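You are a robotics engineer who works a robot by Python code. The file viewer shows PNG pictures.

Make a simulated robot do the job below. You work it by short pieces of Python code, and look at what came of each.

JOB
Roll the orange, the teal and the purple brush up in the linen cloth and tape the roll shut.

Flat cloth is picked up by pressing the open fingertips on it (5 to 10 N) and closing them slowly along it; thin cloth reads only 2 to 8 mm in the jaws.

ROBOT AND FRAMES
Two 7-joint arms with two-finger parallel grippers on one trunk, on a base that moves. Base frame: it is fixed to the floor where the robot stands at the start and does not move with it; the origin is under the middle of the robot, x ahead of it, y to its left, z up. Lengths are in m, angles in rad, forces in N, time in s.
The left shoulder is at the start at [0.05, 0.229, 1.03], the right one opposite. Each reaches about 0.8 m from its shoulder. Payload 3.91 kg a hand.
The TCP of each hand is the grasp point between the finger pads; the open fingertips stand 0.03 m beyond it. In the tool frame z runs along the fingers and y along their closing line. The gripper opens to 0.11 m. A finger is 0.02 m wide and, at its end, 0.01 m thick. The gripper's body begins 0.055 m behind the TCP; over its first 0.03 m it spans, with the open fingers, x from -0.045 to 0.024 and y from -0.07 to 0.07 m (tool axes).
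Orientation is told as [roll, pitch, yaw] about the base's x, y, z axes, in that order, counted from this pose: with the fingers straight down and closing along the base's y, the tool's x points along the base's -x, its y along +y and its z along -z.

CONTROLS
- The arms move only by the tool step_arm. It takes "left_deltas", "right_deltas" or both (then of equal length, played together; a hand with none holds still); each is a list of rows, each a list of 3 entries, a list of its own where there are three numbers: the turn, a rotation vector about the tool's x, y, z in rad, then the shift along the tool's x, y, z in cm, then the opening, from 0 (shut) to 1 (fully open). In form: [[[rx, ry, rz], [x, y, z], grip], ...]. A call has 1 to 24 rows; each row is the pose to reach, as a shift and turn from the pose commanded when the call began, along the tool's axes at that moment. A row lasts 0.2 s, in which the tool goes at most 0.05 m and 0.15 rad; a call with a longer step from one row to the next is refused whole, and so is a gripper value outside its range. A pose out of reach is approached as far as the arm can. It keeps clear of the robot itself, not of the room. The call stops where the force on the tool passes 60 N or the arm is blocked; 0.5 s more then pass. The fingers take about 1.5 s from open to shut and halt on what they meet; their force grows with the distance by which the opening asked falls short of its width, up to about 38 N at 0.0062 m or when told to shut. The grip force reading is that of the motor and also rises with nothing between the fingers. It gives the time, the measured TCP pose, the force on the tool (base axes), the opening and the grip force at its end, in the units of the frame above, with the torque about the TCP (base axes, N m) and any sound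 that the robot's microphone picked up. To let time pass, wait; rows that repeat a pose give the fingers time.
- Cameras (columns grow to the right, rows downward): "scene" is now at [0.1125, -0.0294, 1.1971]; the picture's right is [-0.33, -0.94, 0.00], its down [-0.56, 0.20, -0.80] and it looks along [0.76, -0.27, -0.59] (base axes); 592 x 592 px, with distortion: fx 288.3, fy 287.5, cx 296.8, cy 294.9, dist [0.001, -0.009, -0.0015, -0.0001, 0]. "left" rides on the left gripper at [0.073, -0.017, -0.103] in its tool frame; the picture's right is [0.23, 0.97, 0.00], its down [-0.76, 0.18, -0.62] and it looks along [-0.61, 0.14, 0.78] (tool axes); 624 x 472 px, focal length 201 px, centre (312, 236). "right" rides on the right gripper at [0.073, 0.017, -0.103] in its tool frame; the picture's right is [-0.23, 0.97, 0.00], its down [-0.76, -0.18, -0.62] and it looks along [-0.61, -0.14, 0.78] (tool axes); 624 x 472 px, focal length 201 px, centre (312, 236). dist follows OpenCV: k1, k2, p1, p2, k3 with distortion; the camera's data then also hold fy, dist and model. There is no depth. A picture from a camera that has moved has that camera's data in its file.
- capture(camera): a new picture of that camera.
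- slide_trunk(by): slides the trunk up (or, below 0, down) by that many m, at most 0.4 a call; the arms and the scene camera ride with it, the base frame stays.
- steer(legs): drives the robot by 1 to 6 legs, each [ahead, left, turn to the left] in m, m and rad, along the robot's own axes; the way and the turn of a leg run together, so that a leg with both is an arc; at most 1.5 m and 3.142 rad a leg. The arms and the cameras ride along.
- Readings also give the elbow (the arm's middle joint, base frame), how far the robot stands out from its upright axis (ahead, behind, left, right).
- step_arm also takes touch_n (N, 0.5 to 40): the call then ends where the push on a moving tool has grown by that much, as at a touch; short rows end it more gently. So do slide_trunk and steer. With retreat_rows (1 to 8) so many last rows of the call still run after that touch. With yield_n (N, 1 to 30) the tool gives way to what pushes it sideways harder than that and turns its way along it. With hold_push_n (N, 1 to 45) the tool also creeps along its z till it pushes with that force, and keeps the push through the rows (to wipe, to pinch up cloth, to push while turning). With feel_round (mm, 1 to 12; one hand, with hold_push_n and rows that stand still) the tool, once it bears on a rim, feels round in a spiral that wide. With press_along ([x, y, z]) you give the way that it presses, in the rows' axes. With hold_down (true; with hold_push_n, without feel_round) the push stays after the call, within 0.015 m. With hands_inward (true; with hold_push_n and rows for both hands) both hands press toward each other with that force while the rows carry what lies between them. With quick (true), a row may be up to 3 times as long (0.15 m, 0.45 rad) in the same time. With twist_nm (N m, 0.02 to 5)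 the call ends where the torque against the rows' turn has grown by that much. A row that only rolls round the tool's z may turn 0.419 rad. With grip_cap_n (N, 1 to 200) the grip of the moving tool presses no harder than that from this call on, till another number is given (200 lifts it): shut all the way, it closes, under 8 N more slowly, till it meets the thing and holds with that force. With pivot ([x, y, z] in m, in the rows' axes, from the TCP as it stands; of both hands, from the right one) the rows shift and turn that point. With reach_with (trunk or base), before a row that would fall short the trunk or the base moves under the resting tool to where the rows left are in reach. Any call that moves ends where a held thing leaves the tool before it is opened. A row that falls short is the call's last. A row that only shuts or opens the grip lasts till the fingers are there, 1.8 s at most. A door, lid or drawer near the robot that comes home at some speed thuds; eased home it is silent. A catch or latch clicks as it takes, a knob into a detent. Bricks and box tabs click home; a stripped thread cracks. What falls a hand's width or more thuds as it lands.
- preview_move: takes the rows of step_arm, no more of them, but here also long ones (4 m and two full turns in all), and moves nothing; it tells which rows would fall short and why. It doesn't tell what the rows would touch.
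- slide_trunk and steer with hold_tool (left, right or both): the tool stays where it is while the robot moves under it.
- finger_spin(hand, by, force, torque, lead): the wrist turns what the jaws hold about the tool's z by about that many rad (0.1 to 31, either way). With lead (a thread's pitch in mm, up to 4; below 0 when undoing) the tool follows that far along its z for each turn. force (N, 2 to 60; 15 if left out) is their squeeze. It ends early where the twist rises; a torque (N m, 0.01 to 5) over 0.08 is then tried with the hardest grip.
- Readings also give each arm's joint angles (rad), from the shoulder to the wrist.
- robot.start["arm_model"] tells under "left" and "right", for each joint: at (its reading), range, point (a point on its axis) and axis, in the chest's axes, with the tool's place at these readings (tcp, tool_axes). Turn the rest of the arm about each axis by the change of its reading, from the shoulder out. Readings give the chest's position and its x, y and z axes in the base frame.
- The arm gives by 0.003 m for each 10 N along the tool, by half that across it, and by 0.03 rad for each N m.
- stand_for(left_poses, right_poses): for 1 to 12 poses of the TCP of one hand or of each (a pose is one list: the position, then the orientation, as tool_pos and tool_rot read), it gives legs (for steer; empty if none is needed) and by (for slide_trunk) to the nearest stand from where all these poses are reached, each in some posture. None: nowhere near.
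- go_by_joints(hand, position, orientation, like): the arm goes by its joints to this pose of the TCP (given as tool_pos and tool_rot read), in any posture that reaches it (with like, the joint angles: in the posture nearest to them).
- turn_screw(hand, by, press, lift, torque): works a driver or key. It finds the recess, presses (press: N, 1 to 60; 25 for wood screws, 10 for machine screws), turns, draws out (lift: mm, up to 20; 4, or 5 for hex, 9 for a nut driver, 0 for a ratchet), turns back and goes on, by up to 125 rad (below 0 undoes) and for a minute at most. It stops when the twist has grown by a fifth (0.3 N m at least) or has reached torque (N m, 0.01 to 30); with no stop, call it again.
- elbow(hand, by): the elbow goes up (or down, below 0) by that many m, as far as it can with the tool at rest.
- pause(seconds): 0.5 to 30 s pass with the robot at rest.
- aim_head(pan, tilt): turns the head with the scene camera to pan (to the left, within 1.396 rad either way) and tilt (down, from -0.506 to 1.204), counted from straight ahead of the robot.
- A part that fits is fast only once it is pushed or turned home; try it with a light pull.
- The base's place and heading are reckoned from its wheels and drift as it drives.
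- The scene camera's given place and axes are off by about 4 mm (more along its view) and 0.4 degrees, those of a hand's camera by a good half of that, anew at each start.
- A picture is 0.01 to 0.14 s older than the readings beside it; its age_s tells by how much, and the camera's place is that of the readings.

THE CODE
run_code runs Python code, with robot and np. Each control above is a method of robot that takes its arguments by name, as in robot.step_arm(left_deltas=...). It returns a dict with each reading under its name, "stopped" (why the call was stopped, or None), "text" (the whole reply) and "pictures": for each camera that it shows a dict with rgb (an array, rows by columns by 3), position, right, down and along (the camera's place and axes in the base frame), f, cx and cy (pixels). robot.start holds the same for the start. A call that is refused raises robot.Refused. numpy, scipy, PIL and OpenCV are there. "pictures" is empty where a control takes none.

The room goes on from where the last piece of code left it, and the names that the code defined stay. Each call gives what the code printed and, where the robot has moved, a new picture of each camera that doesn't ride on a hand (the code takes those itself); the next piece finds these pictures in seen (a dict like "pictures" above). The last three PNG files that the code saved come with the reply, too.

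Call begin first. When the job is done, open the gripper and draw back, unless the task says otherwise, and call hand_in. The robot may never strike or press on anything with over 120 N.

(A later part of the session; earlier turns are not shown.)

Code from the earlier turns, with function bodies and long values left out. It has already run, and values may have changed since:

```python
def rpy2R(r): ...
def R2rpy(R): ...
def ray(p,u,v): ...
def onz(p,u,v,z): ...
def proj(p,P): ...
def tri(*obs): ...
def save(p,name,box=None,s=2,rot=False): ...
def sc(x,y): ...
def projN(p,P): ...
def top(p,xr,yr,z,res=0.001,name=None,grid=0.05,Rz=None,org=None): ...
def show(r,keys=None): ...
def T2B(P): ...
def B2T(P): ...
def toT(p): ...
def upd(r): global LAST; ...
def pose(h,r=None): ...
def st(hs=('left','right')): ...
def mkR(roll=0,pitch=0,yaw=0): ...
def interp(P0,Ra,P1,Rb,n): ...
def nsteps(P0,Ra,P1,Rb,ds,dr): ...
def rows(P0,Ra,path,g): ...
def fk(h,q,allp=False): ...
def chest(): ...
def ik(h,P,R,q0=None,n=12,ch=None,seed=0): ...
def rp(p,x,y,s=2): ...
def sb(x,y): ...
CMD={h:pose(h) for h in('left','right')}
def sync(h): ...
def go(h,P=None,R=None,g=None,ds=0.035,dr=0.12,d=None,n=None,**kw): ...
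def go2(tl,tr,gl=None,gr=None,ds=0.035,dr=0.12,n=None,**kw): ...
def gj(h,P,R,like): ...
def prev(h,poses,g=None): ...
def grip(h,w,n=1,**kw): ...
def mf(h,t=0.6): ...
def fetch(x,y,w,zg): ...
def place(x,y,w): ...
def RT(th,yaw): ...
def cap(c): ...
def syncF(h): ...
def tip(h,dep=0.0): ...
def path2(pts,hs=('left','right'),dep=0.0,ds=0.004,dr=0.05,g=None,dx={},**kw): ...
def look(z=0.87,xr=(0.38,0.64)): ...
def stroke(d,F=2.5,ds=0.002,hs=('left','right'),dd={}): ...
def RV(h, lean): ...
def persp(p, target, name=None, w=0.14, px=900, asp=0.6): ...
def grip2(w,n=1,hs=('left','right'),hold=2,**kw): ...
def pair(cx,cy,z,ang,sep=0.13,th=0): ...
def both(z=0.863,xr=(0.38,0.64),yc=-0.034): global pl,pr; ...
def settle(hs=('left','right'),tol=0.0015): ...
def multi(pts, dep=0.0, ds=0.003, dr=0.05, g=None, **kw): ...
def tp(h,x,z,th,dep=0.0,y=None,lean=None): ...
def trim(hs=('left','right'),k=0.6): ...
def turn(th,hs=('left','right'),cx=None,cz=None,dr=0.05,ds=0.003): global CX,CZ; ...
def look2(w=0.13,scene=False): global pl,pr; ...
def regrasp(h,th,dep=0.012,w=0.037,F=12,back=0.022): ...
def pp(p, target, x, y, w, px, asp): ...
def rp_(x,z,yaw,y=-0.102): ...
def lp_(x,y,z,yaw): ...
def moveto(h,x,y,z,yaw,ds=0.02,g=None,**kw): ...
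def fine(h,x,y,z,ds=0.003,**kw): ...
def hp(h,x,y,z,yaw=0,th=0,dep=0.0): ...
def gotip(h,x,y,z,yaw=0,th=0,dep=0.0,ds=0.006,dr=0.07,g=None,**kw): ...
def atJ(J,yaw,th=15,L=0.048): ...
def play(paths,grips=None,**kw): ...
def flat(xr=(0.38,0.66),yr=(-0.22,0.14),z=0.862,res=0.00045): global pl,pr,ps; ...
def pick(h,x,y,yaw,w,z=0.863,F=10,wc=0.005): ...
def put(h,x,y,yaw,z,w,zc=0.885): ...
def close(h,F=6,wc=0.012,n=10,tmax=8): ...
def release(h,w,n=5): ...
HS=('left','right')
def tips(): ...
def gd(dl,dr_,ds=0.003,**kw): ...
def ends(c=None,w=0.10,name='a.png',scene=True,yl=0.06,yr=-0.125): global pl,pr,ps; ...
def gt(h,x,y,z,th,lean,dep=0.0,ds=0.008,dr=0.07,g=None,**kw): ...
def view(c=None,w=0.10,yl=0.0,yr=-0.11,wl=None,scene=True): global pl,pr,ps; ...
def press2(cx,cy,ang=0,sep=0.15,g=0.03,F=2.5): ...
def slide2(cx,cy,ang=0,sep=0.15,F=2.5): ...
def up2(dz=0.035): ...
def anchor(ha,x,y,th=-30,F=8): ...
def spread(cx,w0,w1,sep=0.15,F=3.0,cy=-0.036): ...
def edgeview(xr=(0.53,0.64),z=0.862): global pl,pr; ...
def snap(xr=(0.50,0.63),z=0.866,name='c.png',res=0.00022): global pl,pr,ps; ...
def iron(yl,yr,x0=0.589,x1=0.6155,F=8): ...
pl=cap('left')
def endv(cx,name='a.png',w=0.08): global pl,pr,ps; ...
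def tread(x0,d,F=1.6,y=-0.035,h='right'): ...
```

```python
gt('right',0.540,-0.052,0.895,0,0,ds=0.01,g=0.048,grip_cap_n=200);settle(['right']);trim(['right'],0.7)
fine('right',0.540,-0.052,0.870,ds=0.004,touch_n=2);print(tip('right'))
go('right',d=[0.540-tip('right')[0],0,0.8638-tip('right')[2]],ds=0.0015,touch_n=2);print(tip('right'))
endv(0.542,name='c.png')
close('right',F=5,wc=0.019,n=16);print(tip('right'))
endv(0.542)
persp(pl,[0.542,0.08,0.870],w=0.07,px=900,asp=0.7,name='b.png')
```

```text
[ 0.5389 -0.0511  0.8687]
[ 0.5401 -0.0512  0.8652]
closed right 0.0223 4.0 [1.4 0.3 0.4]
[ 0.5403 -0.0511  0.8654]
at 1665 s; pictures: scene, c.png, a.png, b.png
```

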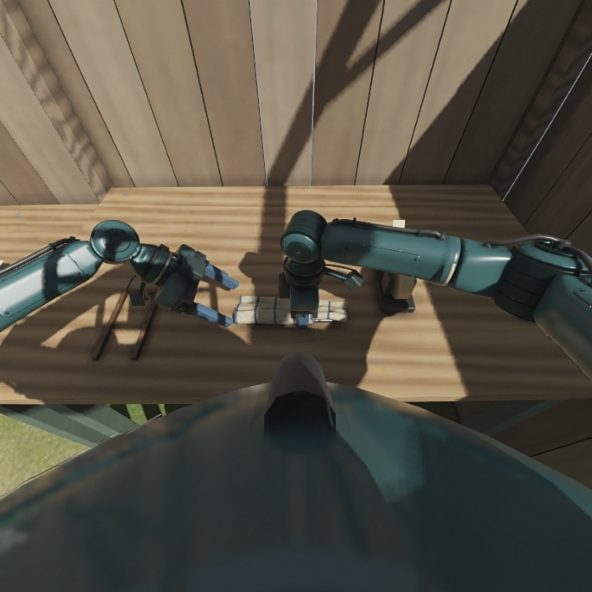

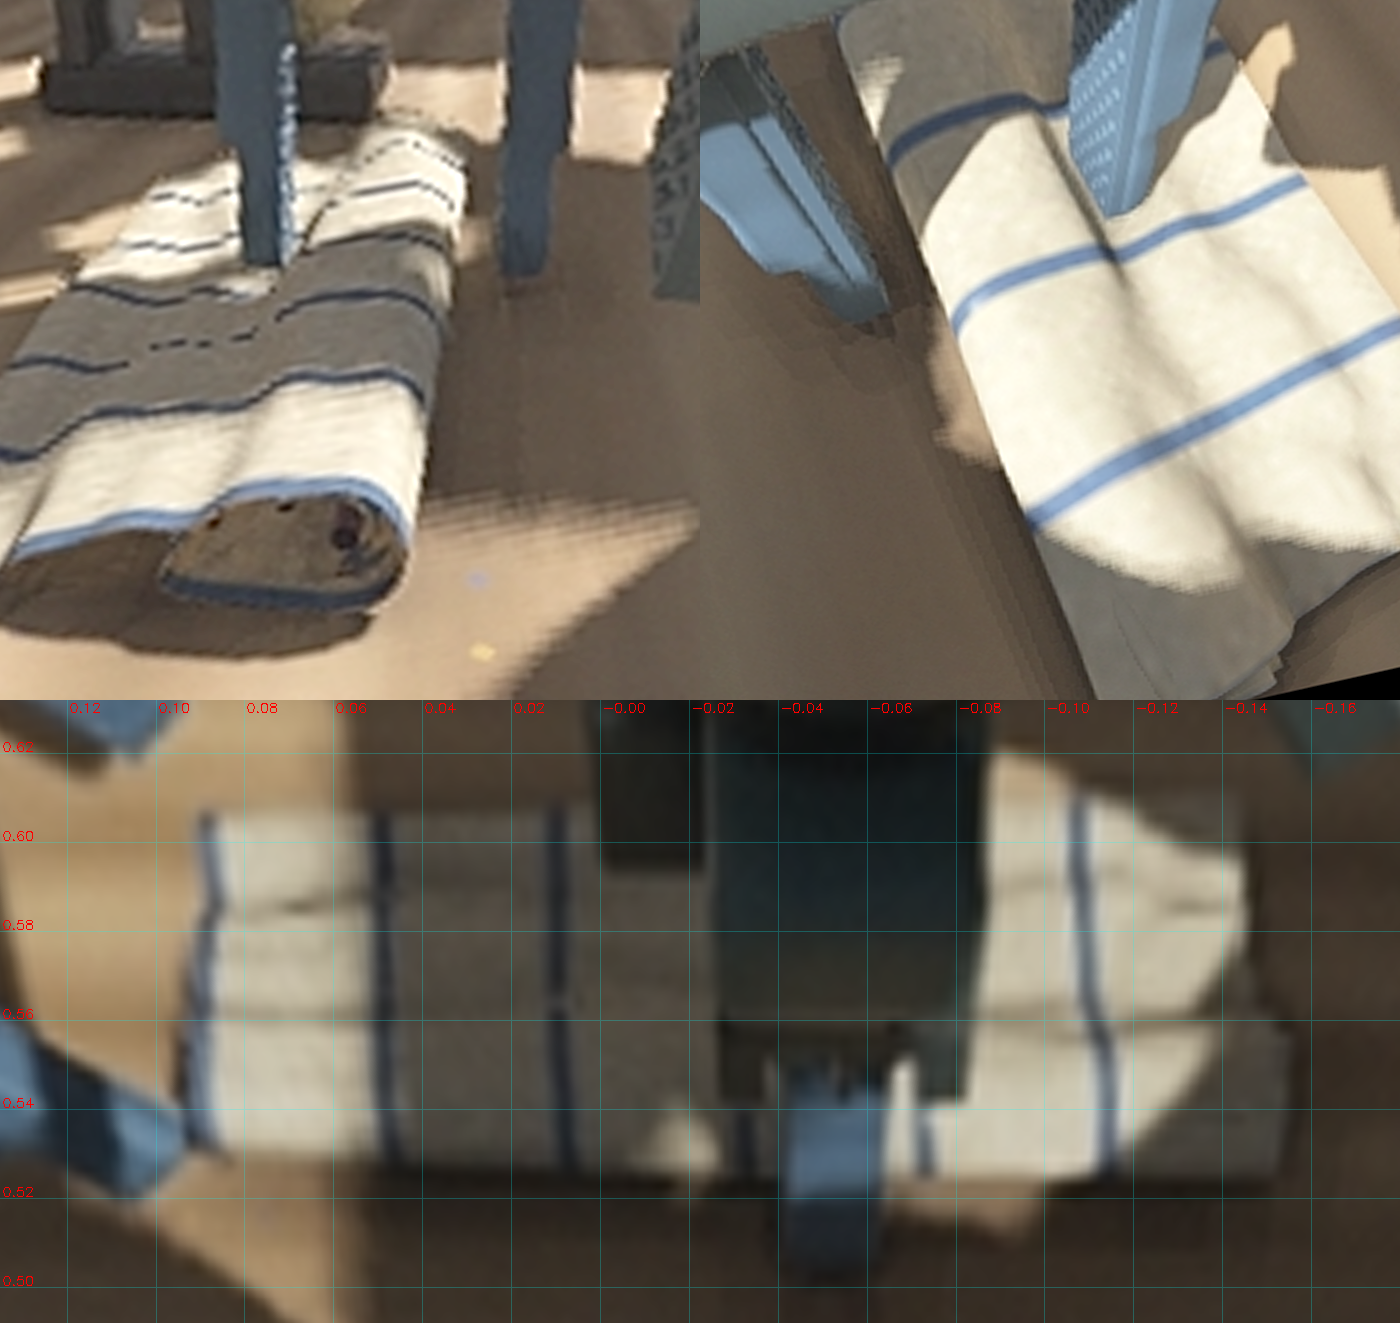

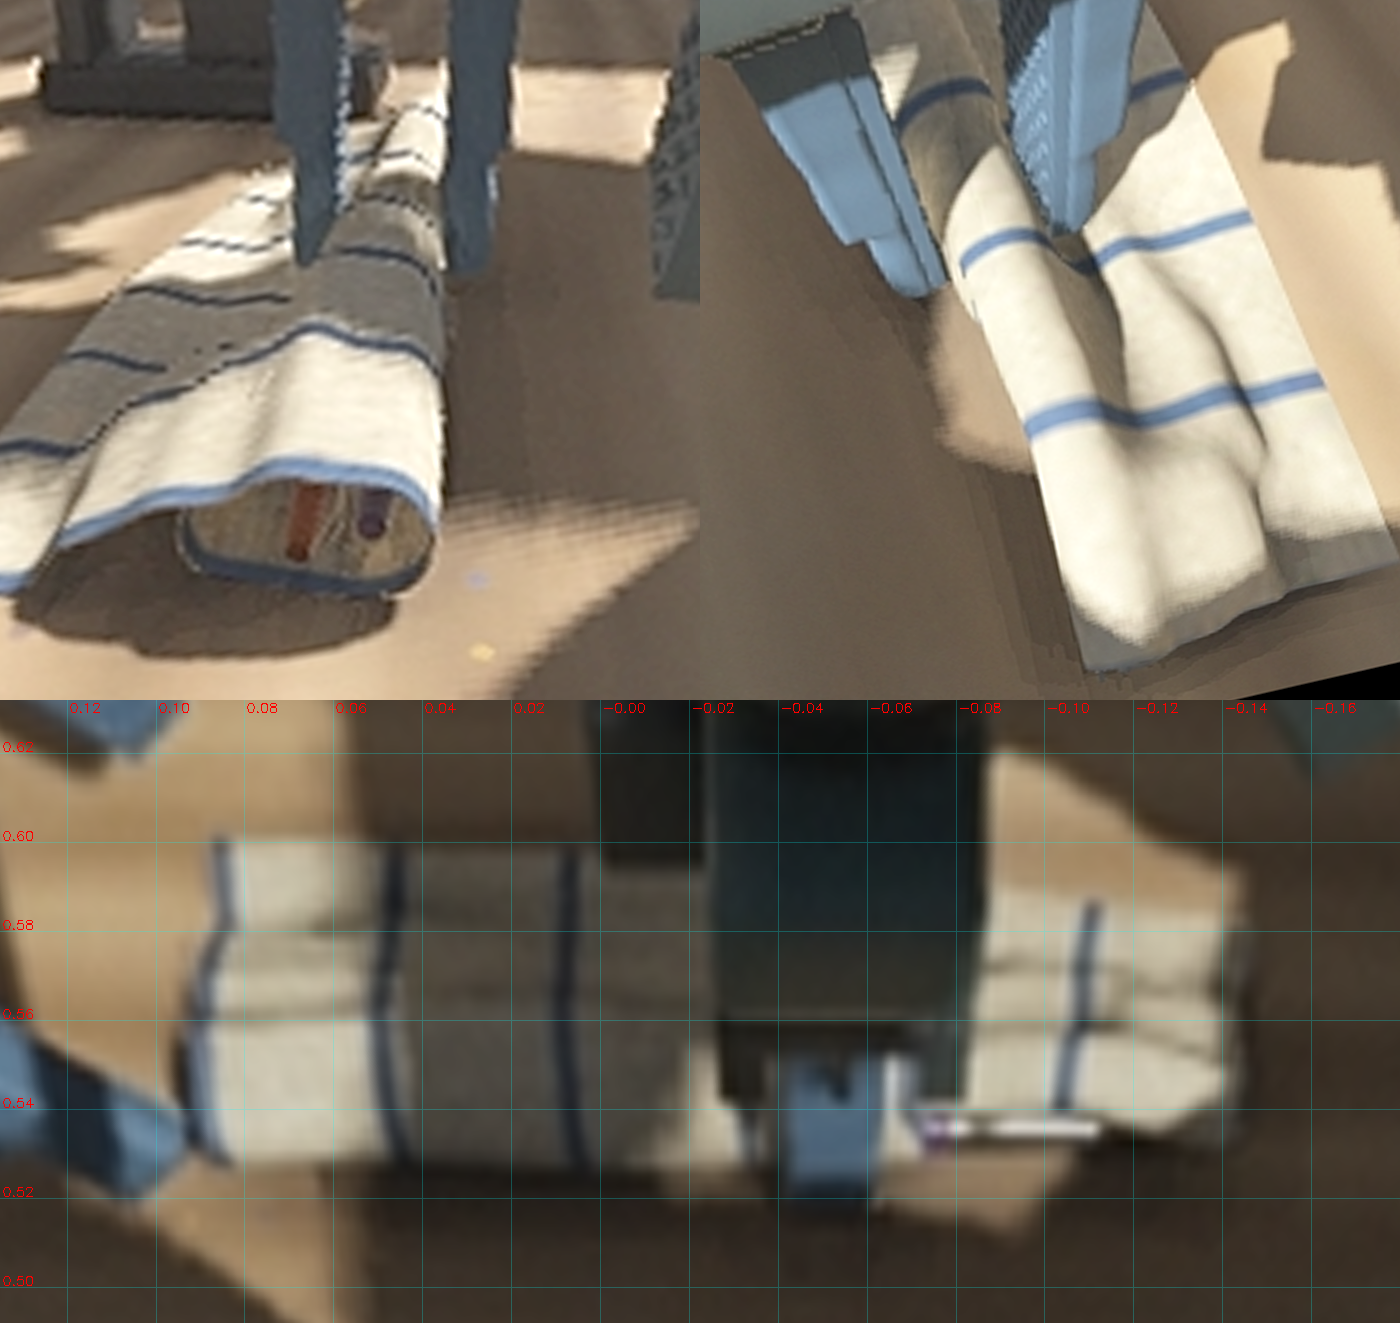

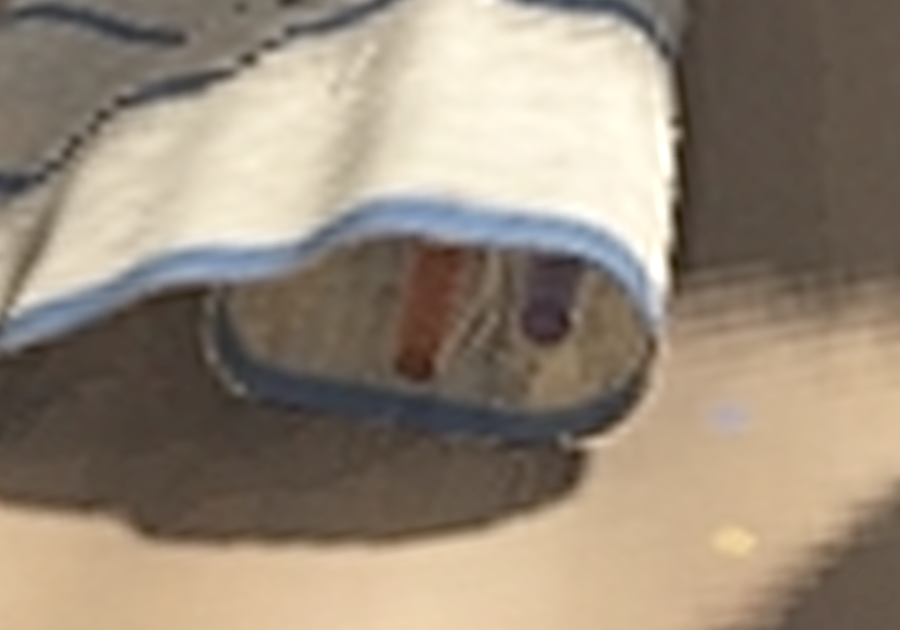

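```python
ps=cap('scene');u,v=proj(ps,[0.54,-0.10,0.87]).astype(int);save(ps,'a.png',(u-35,v-25,u+35,v+25),16)
gt('left',0.50,0.085,0.93,0,30)
gt('left',0.46,0.02,0.92,-40,15,dr=0.08)
pl=cap('left');persp(pl,[0.535,-0.08,0.87],w=0.16,px=1100,asp=0.6,name='b.png');save(pl,'c.png',s=2);print(pl['position'])
```

```text
[0.37482677 0.12151009 0.99180622]
at 1672 s; pictures: scene, a.png, b.png, c.png
```

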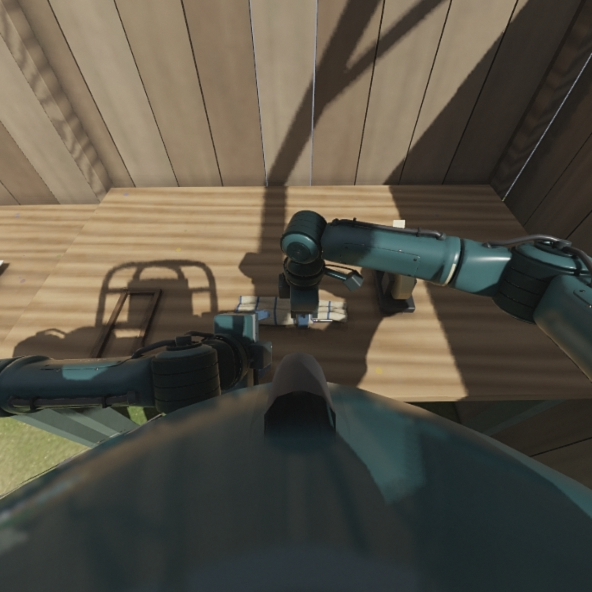

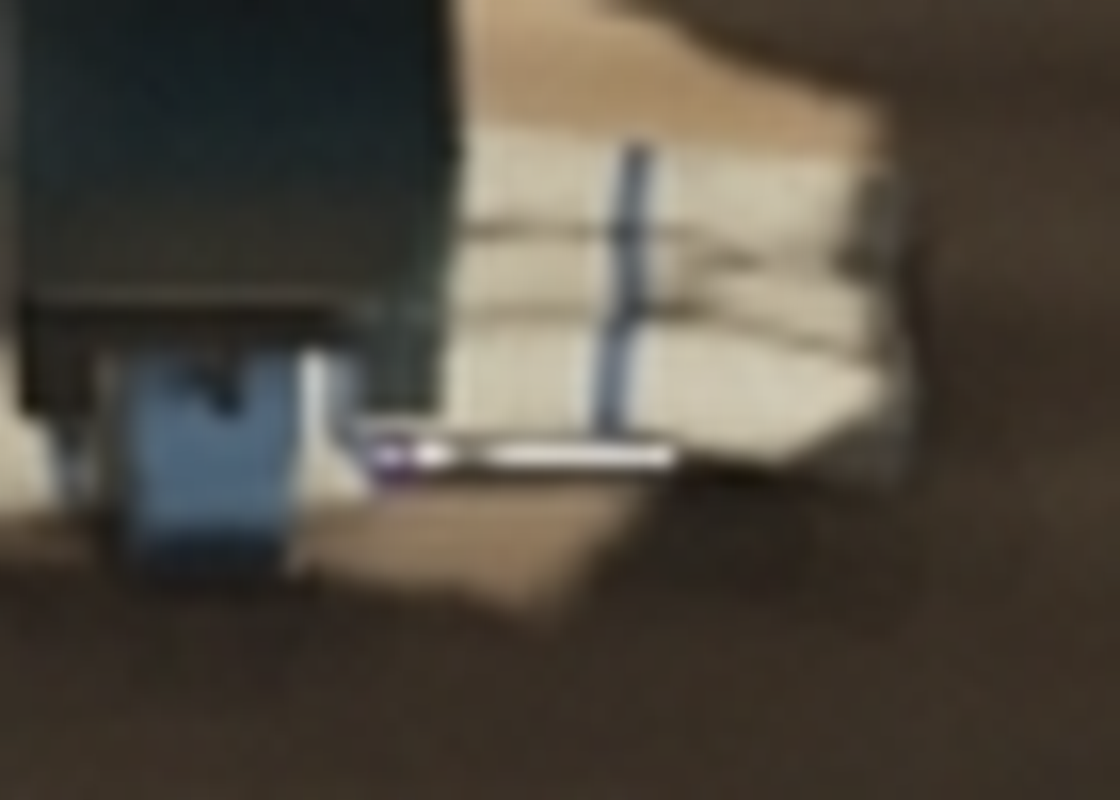

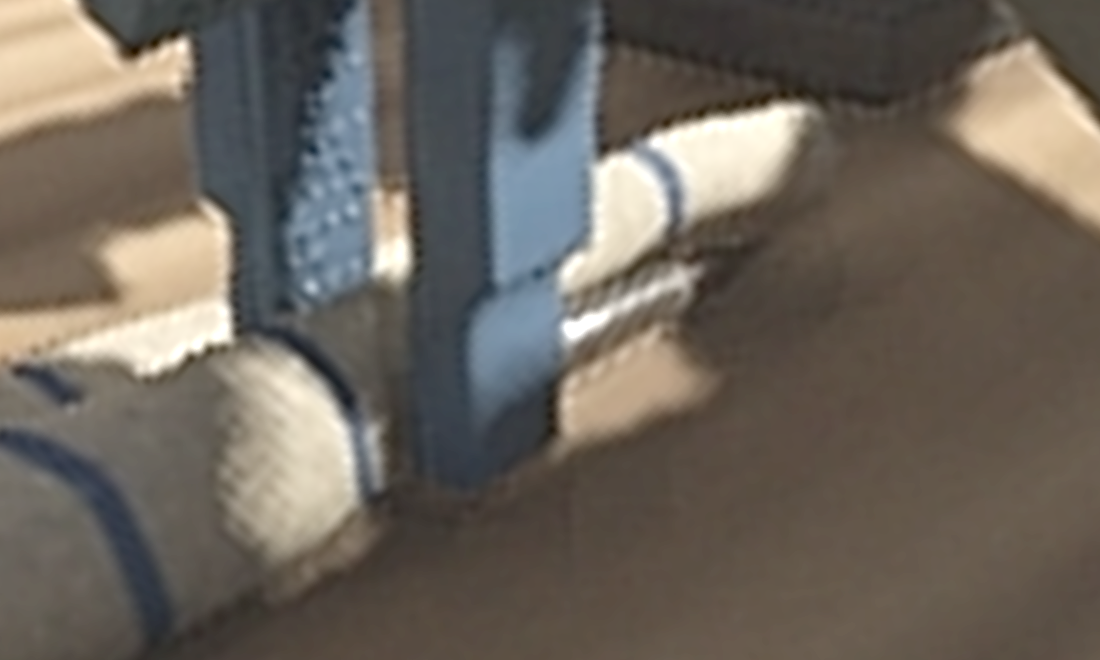

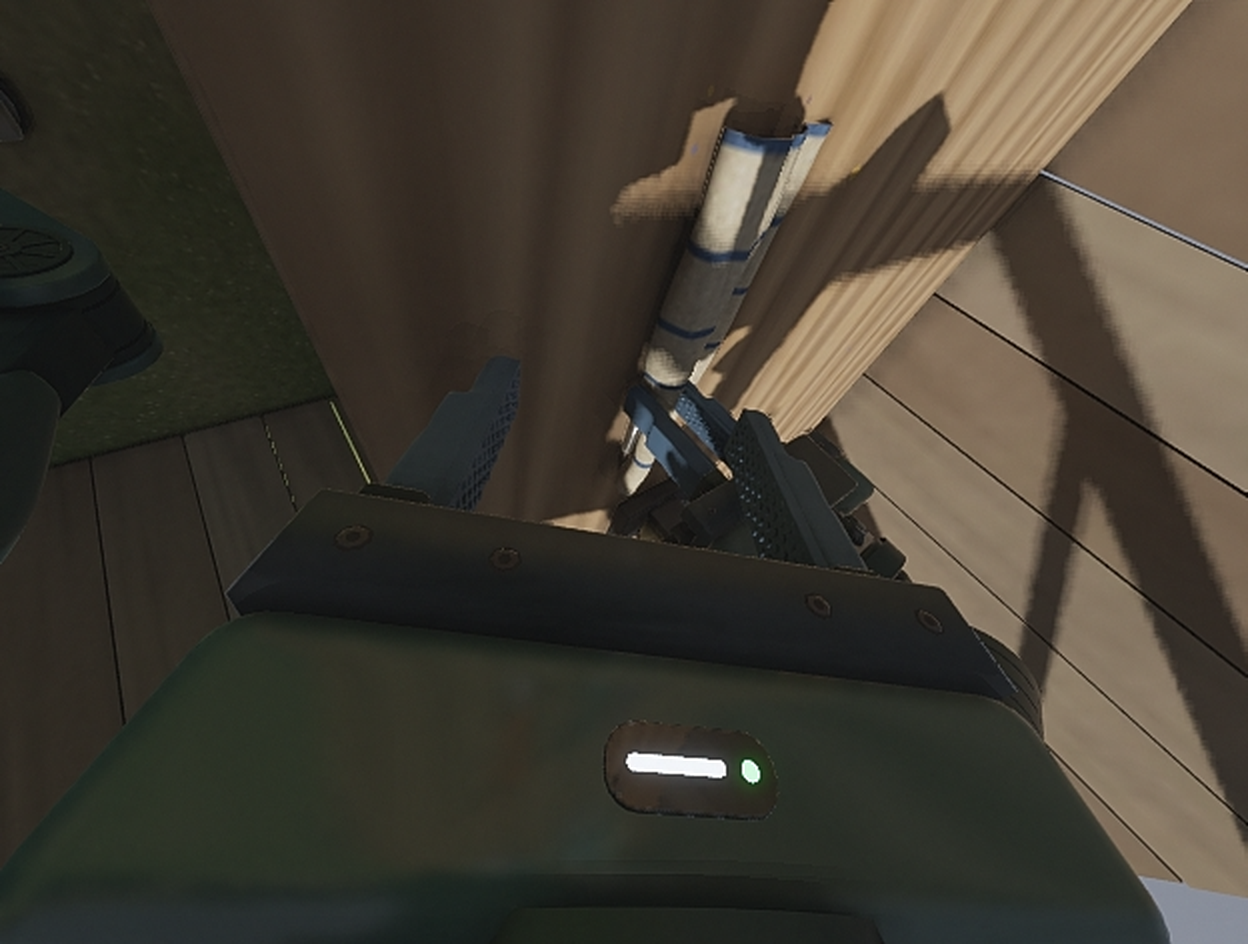

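```python
release('right',0.046,n=12)
go('right',d=[0,0,0.035],ds=0.005)
gt('left',0.47,0.05,0.94,-20,15,dr=0.08)
gt('right',0.50,-0.09,0.925,-30,0,dr=0.08)
ps=cap('scene');pr=cap('right');pl=cap('left')
persp(pr,[0.535,-0.10,0.87],w=0.13,px=1100,asp=0.6,name='a.png');persp(pl,[0.535,-0.04,0.87],w=0.22,px=1100,asp=0.6,name='b.png');print(pr['position'])
```

```text
[ 0.41858932 -0.16355762  1.03381919]
at 1682 s; pictures: scene, a.png, b.png
```

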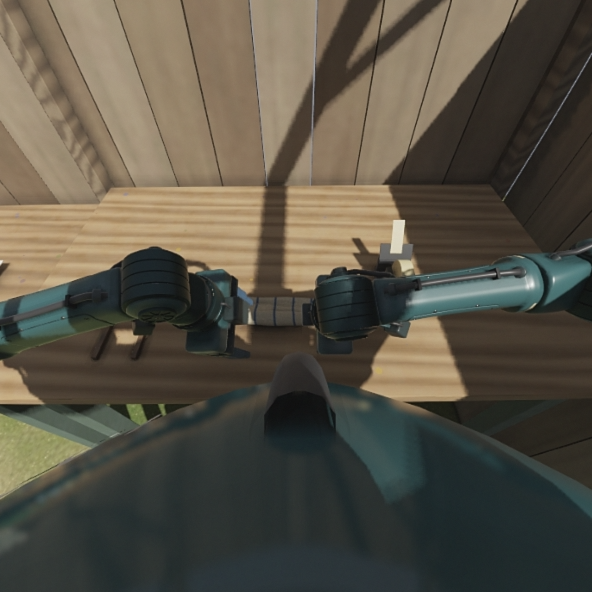

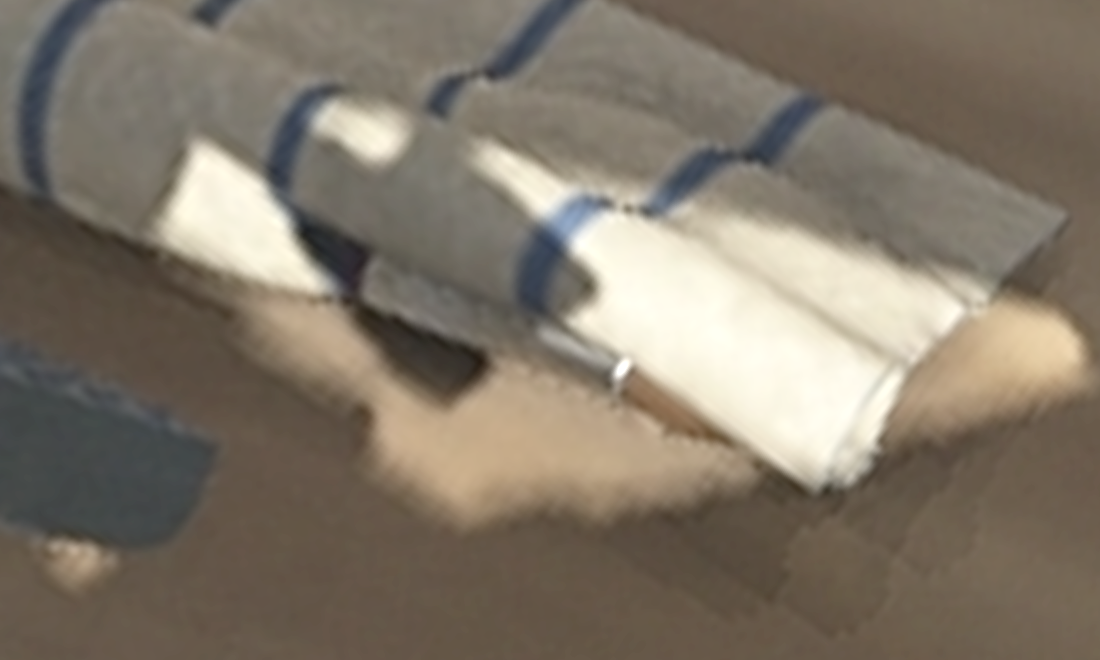

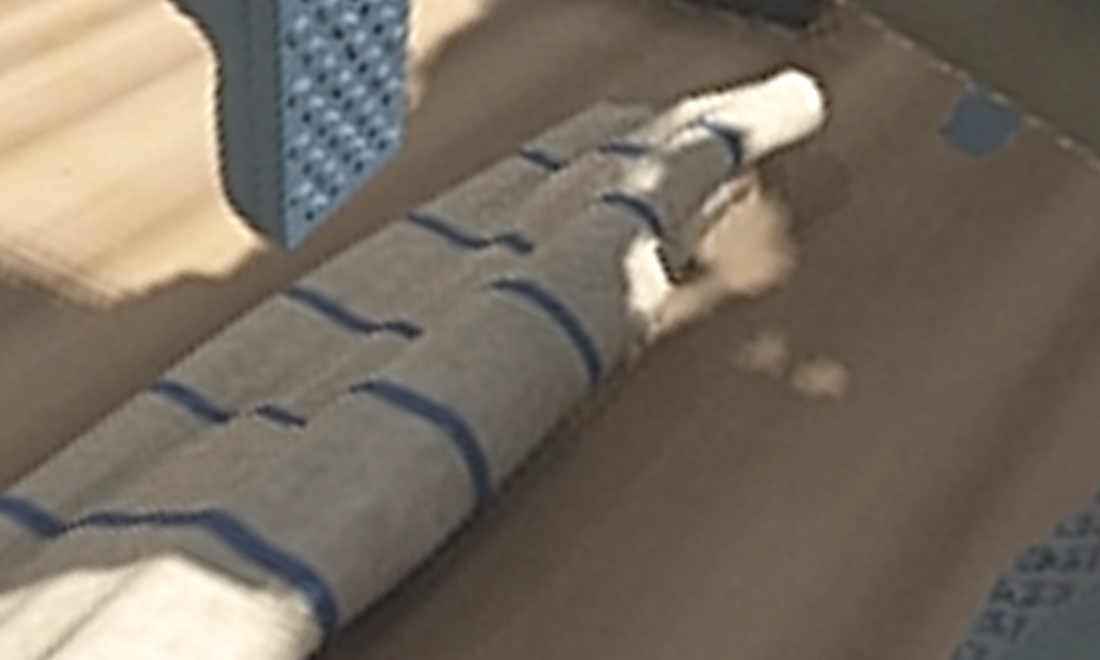

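```python
go2(tp('left',0.58,0.93,0,y=0.04),tp('right',0.57,0.93,0,y=-0.10),gl=0.016/0.11,gr=0.016/0.11,ds=0.012,dr=0.08,grip_cap_n=200);settle()
snap(xr=(0.50,0.63),z=0.863,name='a.png')
```

```text
at 1685 s; pictures: scene, a.png
```

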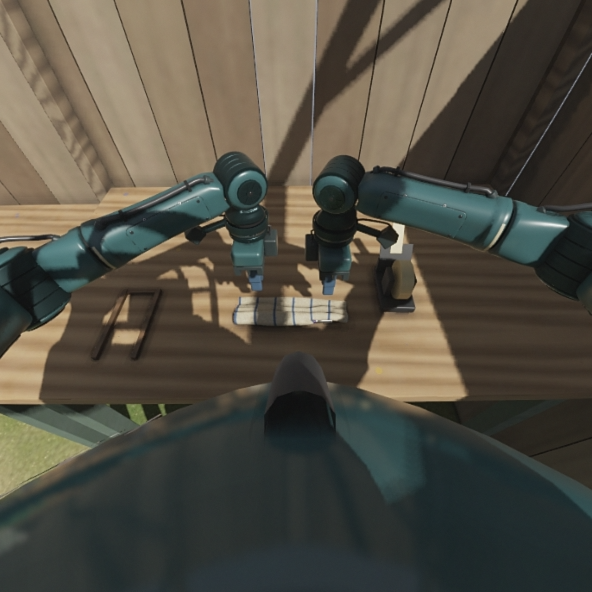

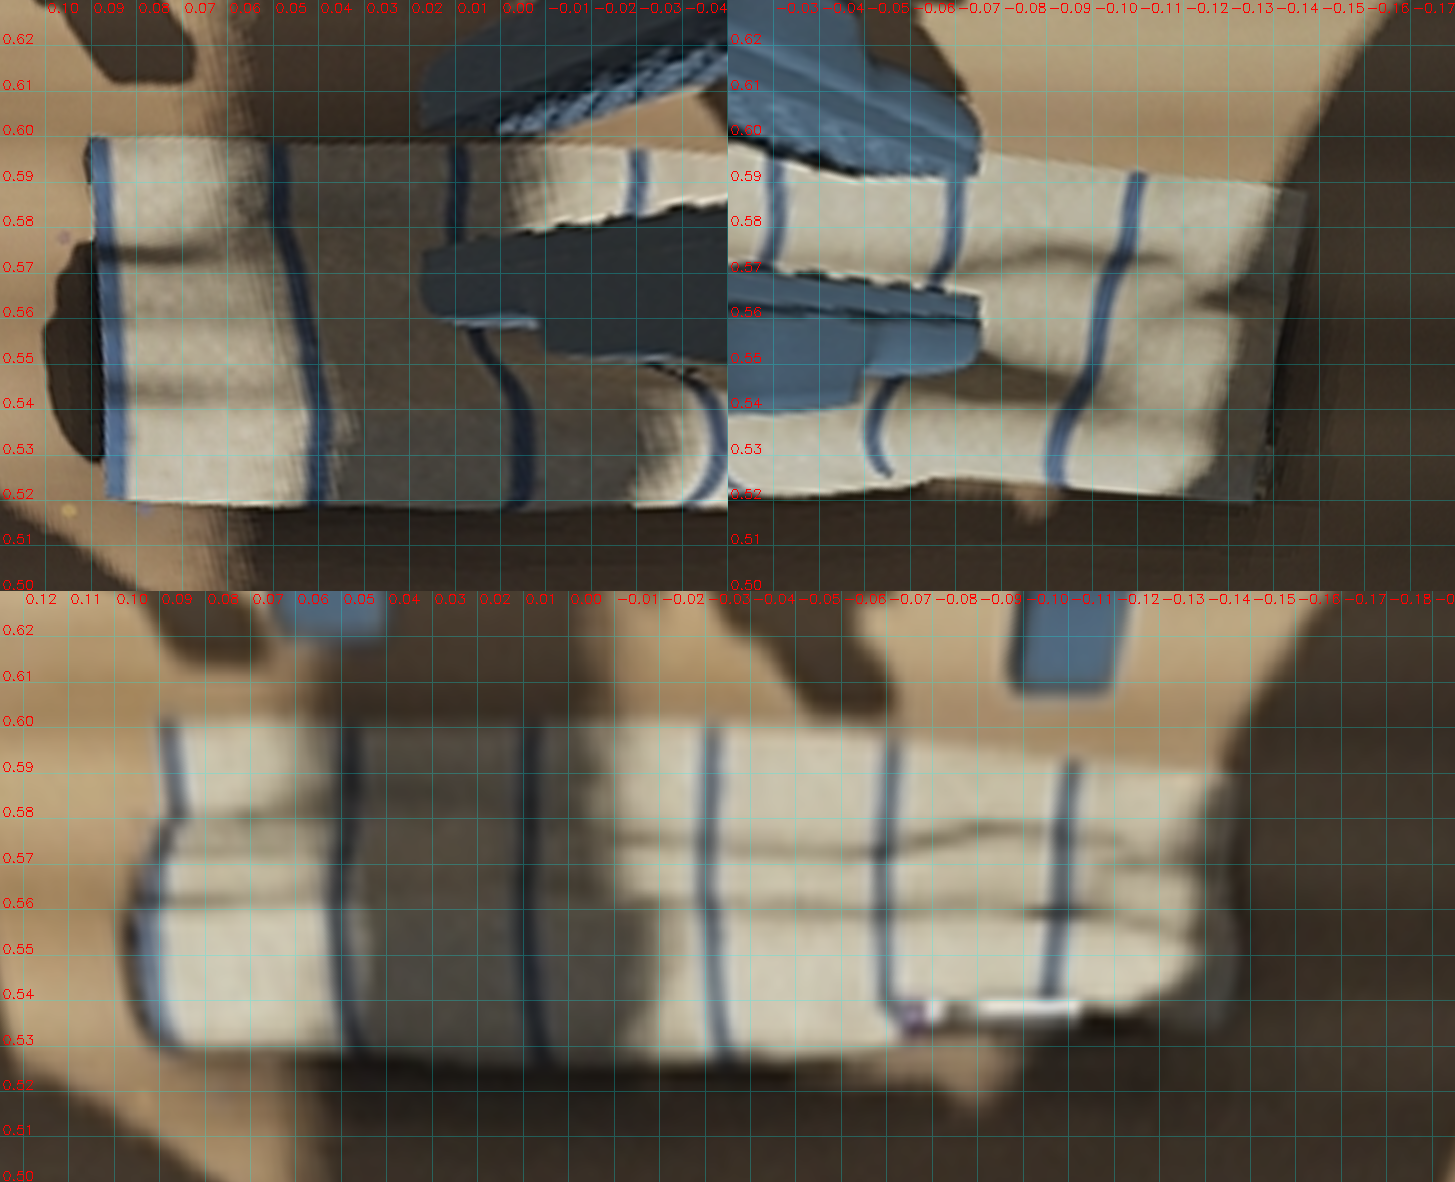

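```python
YY={'left':0.045,'right':-0.098}
go2(tp('left',0.586,0.90,0),tp('right',0.580,0.90,0),gl=0.018/0.11,gr=0.018/0.11,ds=0.012);settle();trim(k=0.7)
a=tips();gd([0.586-a['left'][0],0,0.867-a['left'][2]],[0.579-a['right'][0],0,0.867-a['right'][2]],ds=0.004)
play({h:[CMD[h]]*10 for h in HS},hold_push_n=6)
for h in HS: syncF(h)
print(tips())
grip2(0.0,n=12,hold=3,hold_push_n=6,grip_cap_n=20)
for h in HS: syncF(h)
settle();st()
DX={'left':0.535,'right':0.533}
path2([(0.048,0.875,0),(0.043,0.895,0),(0.030,0.917,0),(0.012,0.930,0),(-0.008,0.934,0)],ds=0.003,dr=0.035,dx=DX)
st()
ends((0.54,0.876),w=0.11,yl=0.05,yr=-0.115)
```

```text
{'left': array([0.5851, 0.0447, 0.8607]), 'right': array([ 0.5792, -0.0951,  0.8622])}
left pos [0.5851 0.0452 0.892 ] rpy [ 0.002  0.005 -1.568] F [-0.5  0.7  5.5] M [-0.01  0.01 -0.01] open 0.0019 gf 19.4
right pos [ 0.5788 -0.0949  0.8923] rpy [-0.006 -0.003  1.576] F [ 0.5 -0.2  5.6] M [-0.04 -0.02 -0.02] open 0.0 gf 29.8
  t 1713.3 stopped None
left pos [0.5267 0.044  0.9622] rpy [-0.002 -0.002 -1.576] F [0.5 0.3 0.2] M [-0.02 -0.04  0.03] open 0.0019 gf 20.0
right pos [ 0.525  -0.1009  0.9618] rpy [0.005 0.    1.576] F [-0.   0.1 -0.8] M [ 0.04 -0.04 -0.01] open 0.0 gf 29.0
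  t 1721.4 stopped None
at 1721 s; pictures: scene, a.png, b.png
```

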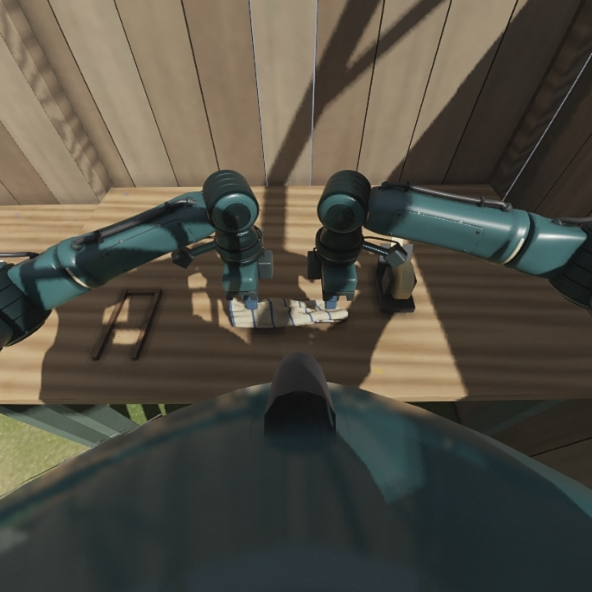

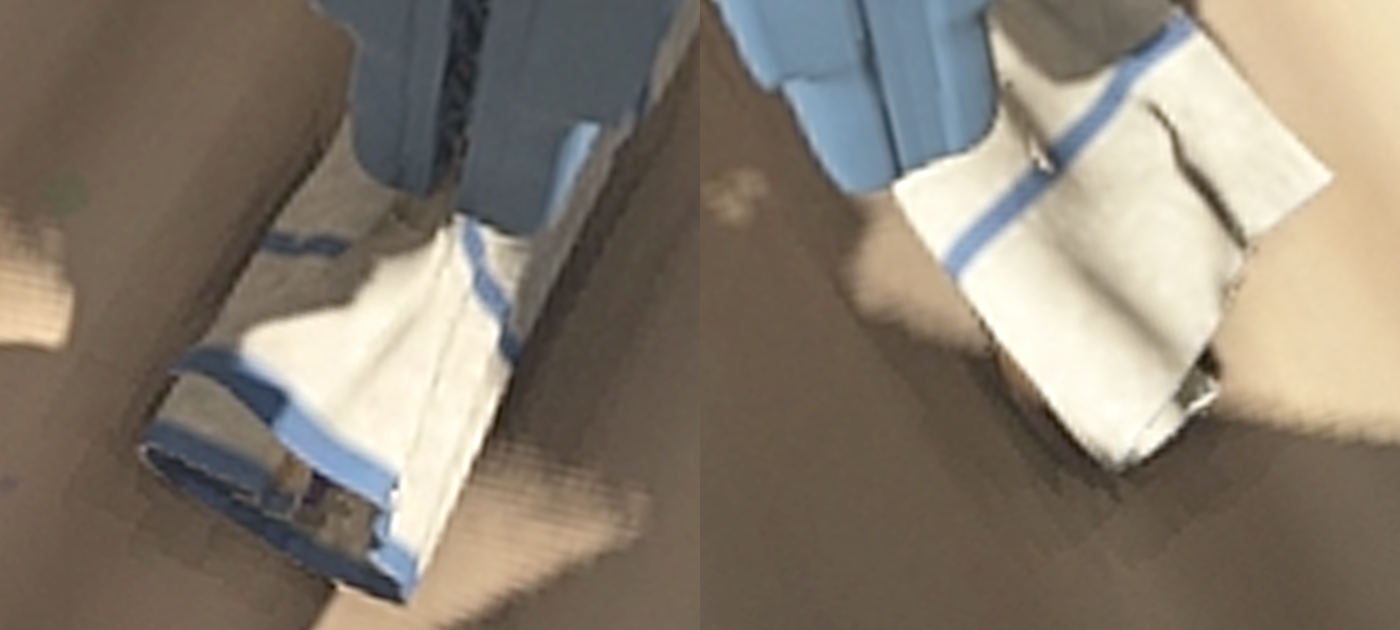

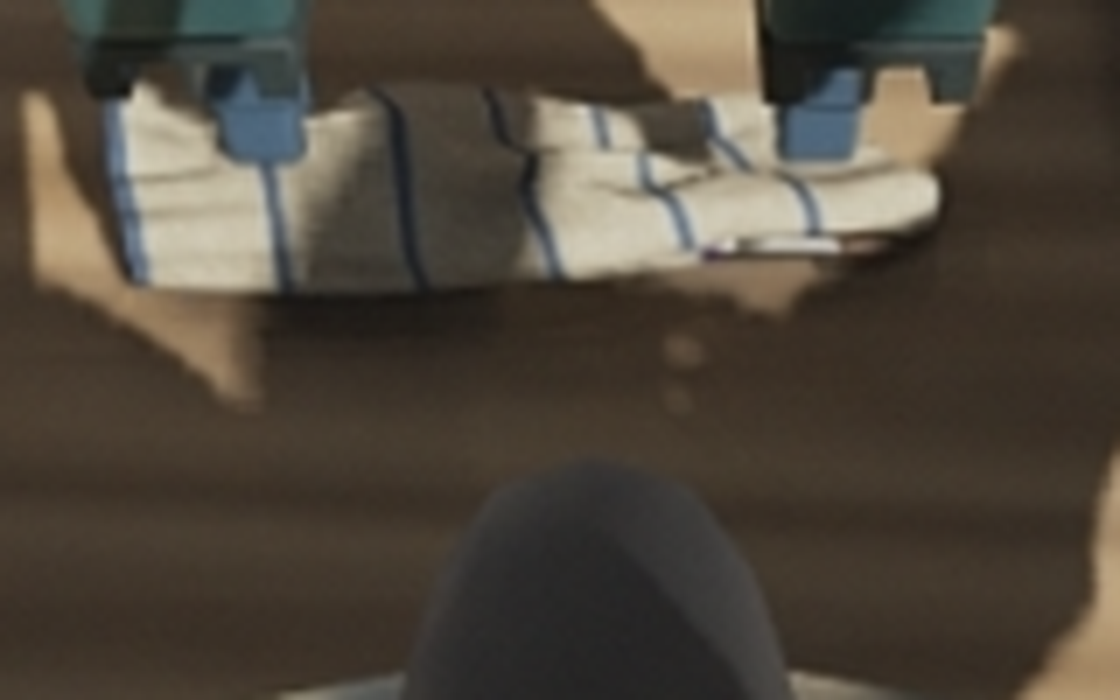

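```python
path2([(0.012,0.930,0),(0.030,0.917,0),(0.043,0.895,0),(0.050,0.875,0),(0.052,0.866,0)],hs=('left',),ds=0.003,dr=0.035,dx=DX)
gt('right',0.578,-0.098,0.885,0,0,g=0.021,grip_cap_n=200);settle(['right'])
print(tips())
snap(xr=(0.50,0.63),z=0.863,name='a.png')
```

```text
{'left': array([0.588 , 0.0441, 0.8632]), 'right': array([ 0.5791, -0.1001,  0.8825])}
at 1732 s; pictures: scene, a.png
```

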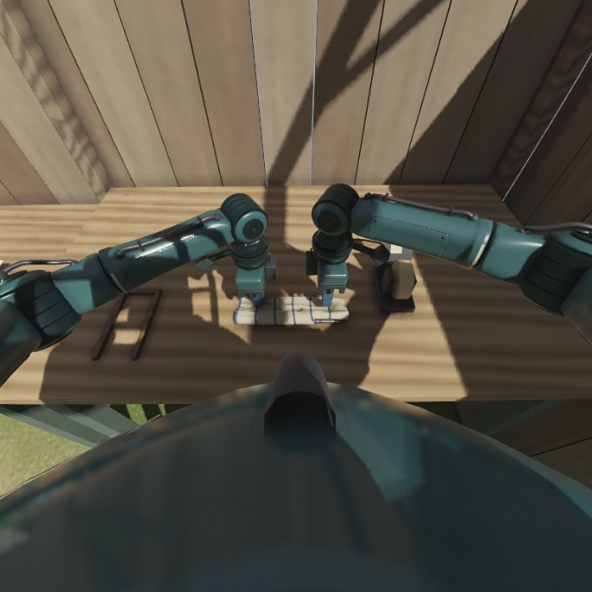

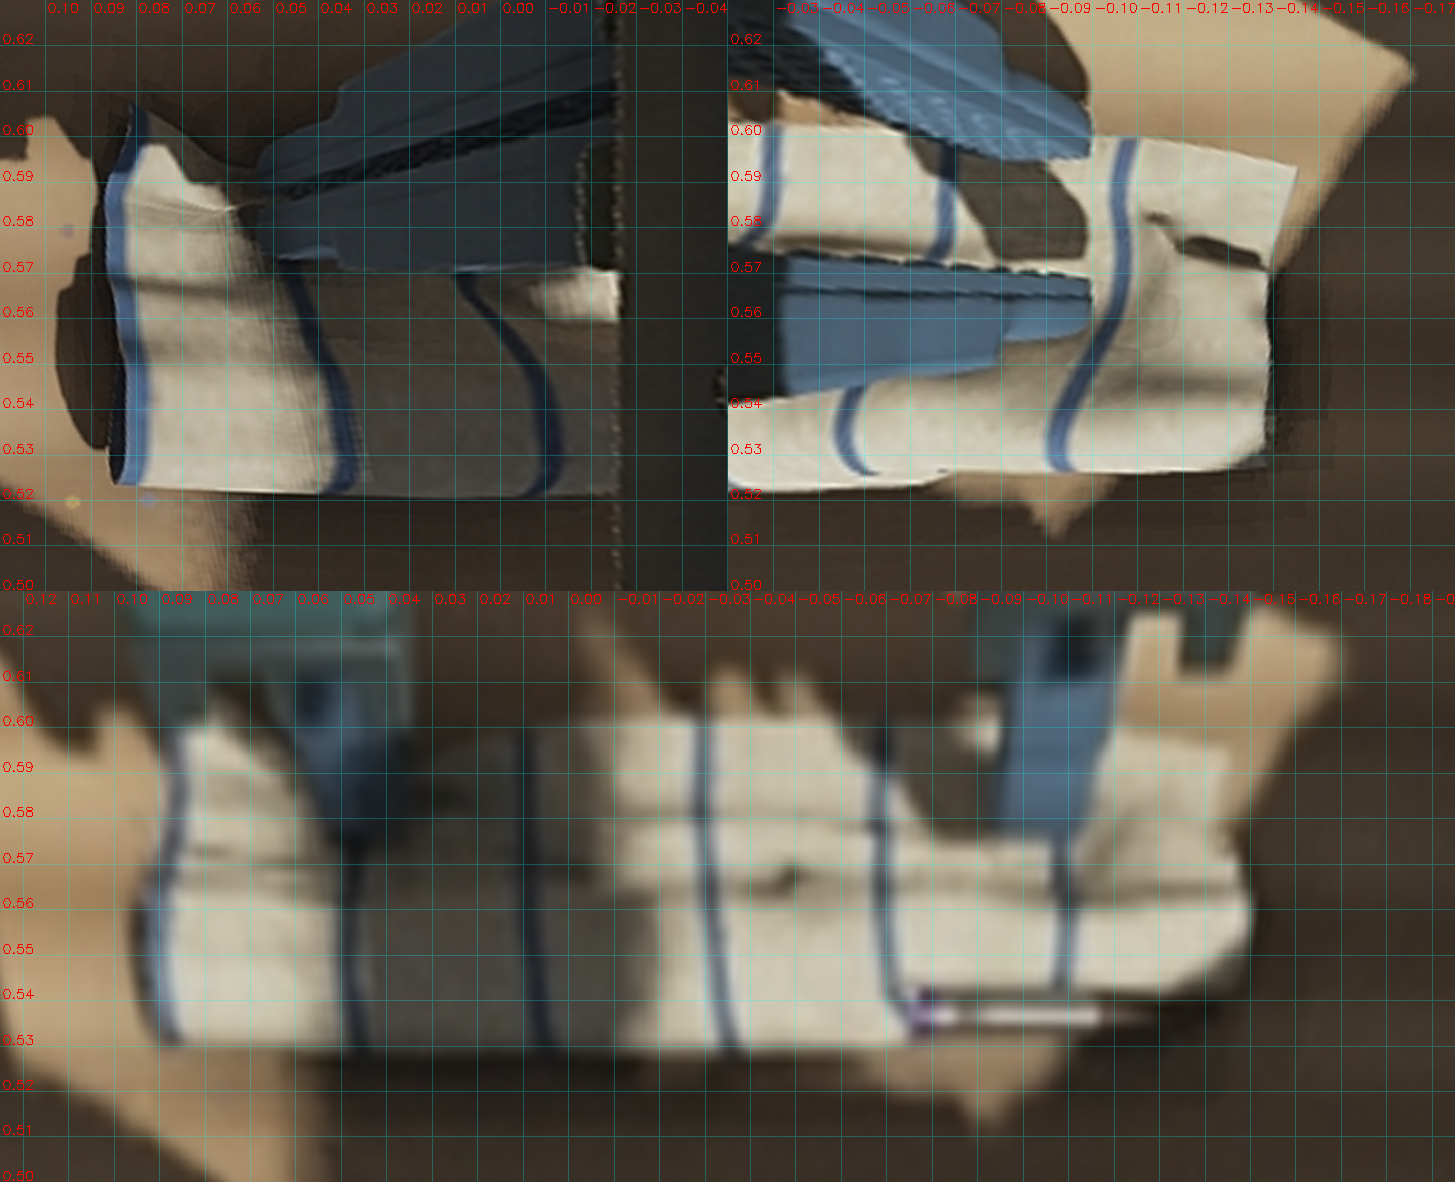

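```python
gt('right',0.581,-0.098,0.880,0,0,g=0.019);settle(['right']);trim(['right'],0.7)
fine('right',0.581,-0.098,0.866,ds=0.003)
play({'right':[CMD['right']]*10},hold_push_n=6);syncF('right');print(tip('right'))
snap(xr=(0.50,0.63),z=0.863,name='c.png')
grip2(0.0,n=12,hs=('right',),hold=3,hold_push_n=6,grip_cap_n=20);syncF('right');settle();st()
snap(xr=(0.50,0.63),z=0.863,name='a.png')
```

```text
[ 0.5814 -0.0968  0.8598]
left pos [0.5878 0.0444 0.8934] rpy [ 1.000e-03 -3.000e-03 -1.575e+00] F [ 0.1  0.8 -0.2] M [0.04 0.02 0.01] open 0.0019 gf 19.7
right pos [ 0.581  -0.0963  0.8898] rpy [-0.002 -0.004  1.573] F [-0.7  0.7  6.2] M [-0.02  0.01  0.02] open 0.0015 gf 19.7
  t 1748.0 stopped None
at 1748 s; pictures: scene, c.png, a.png
```

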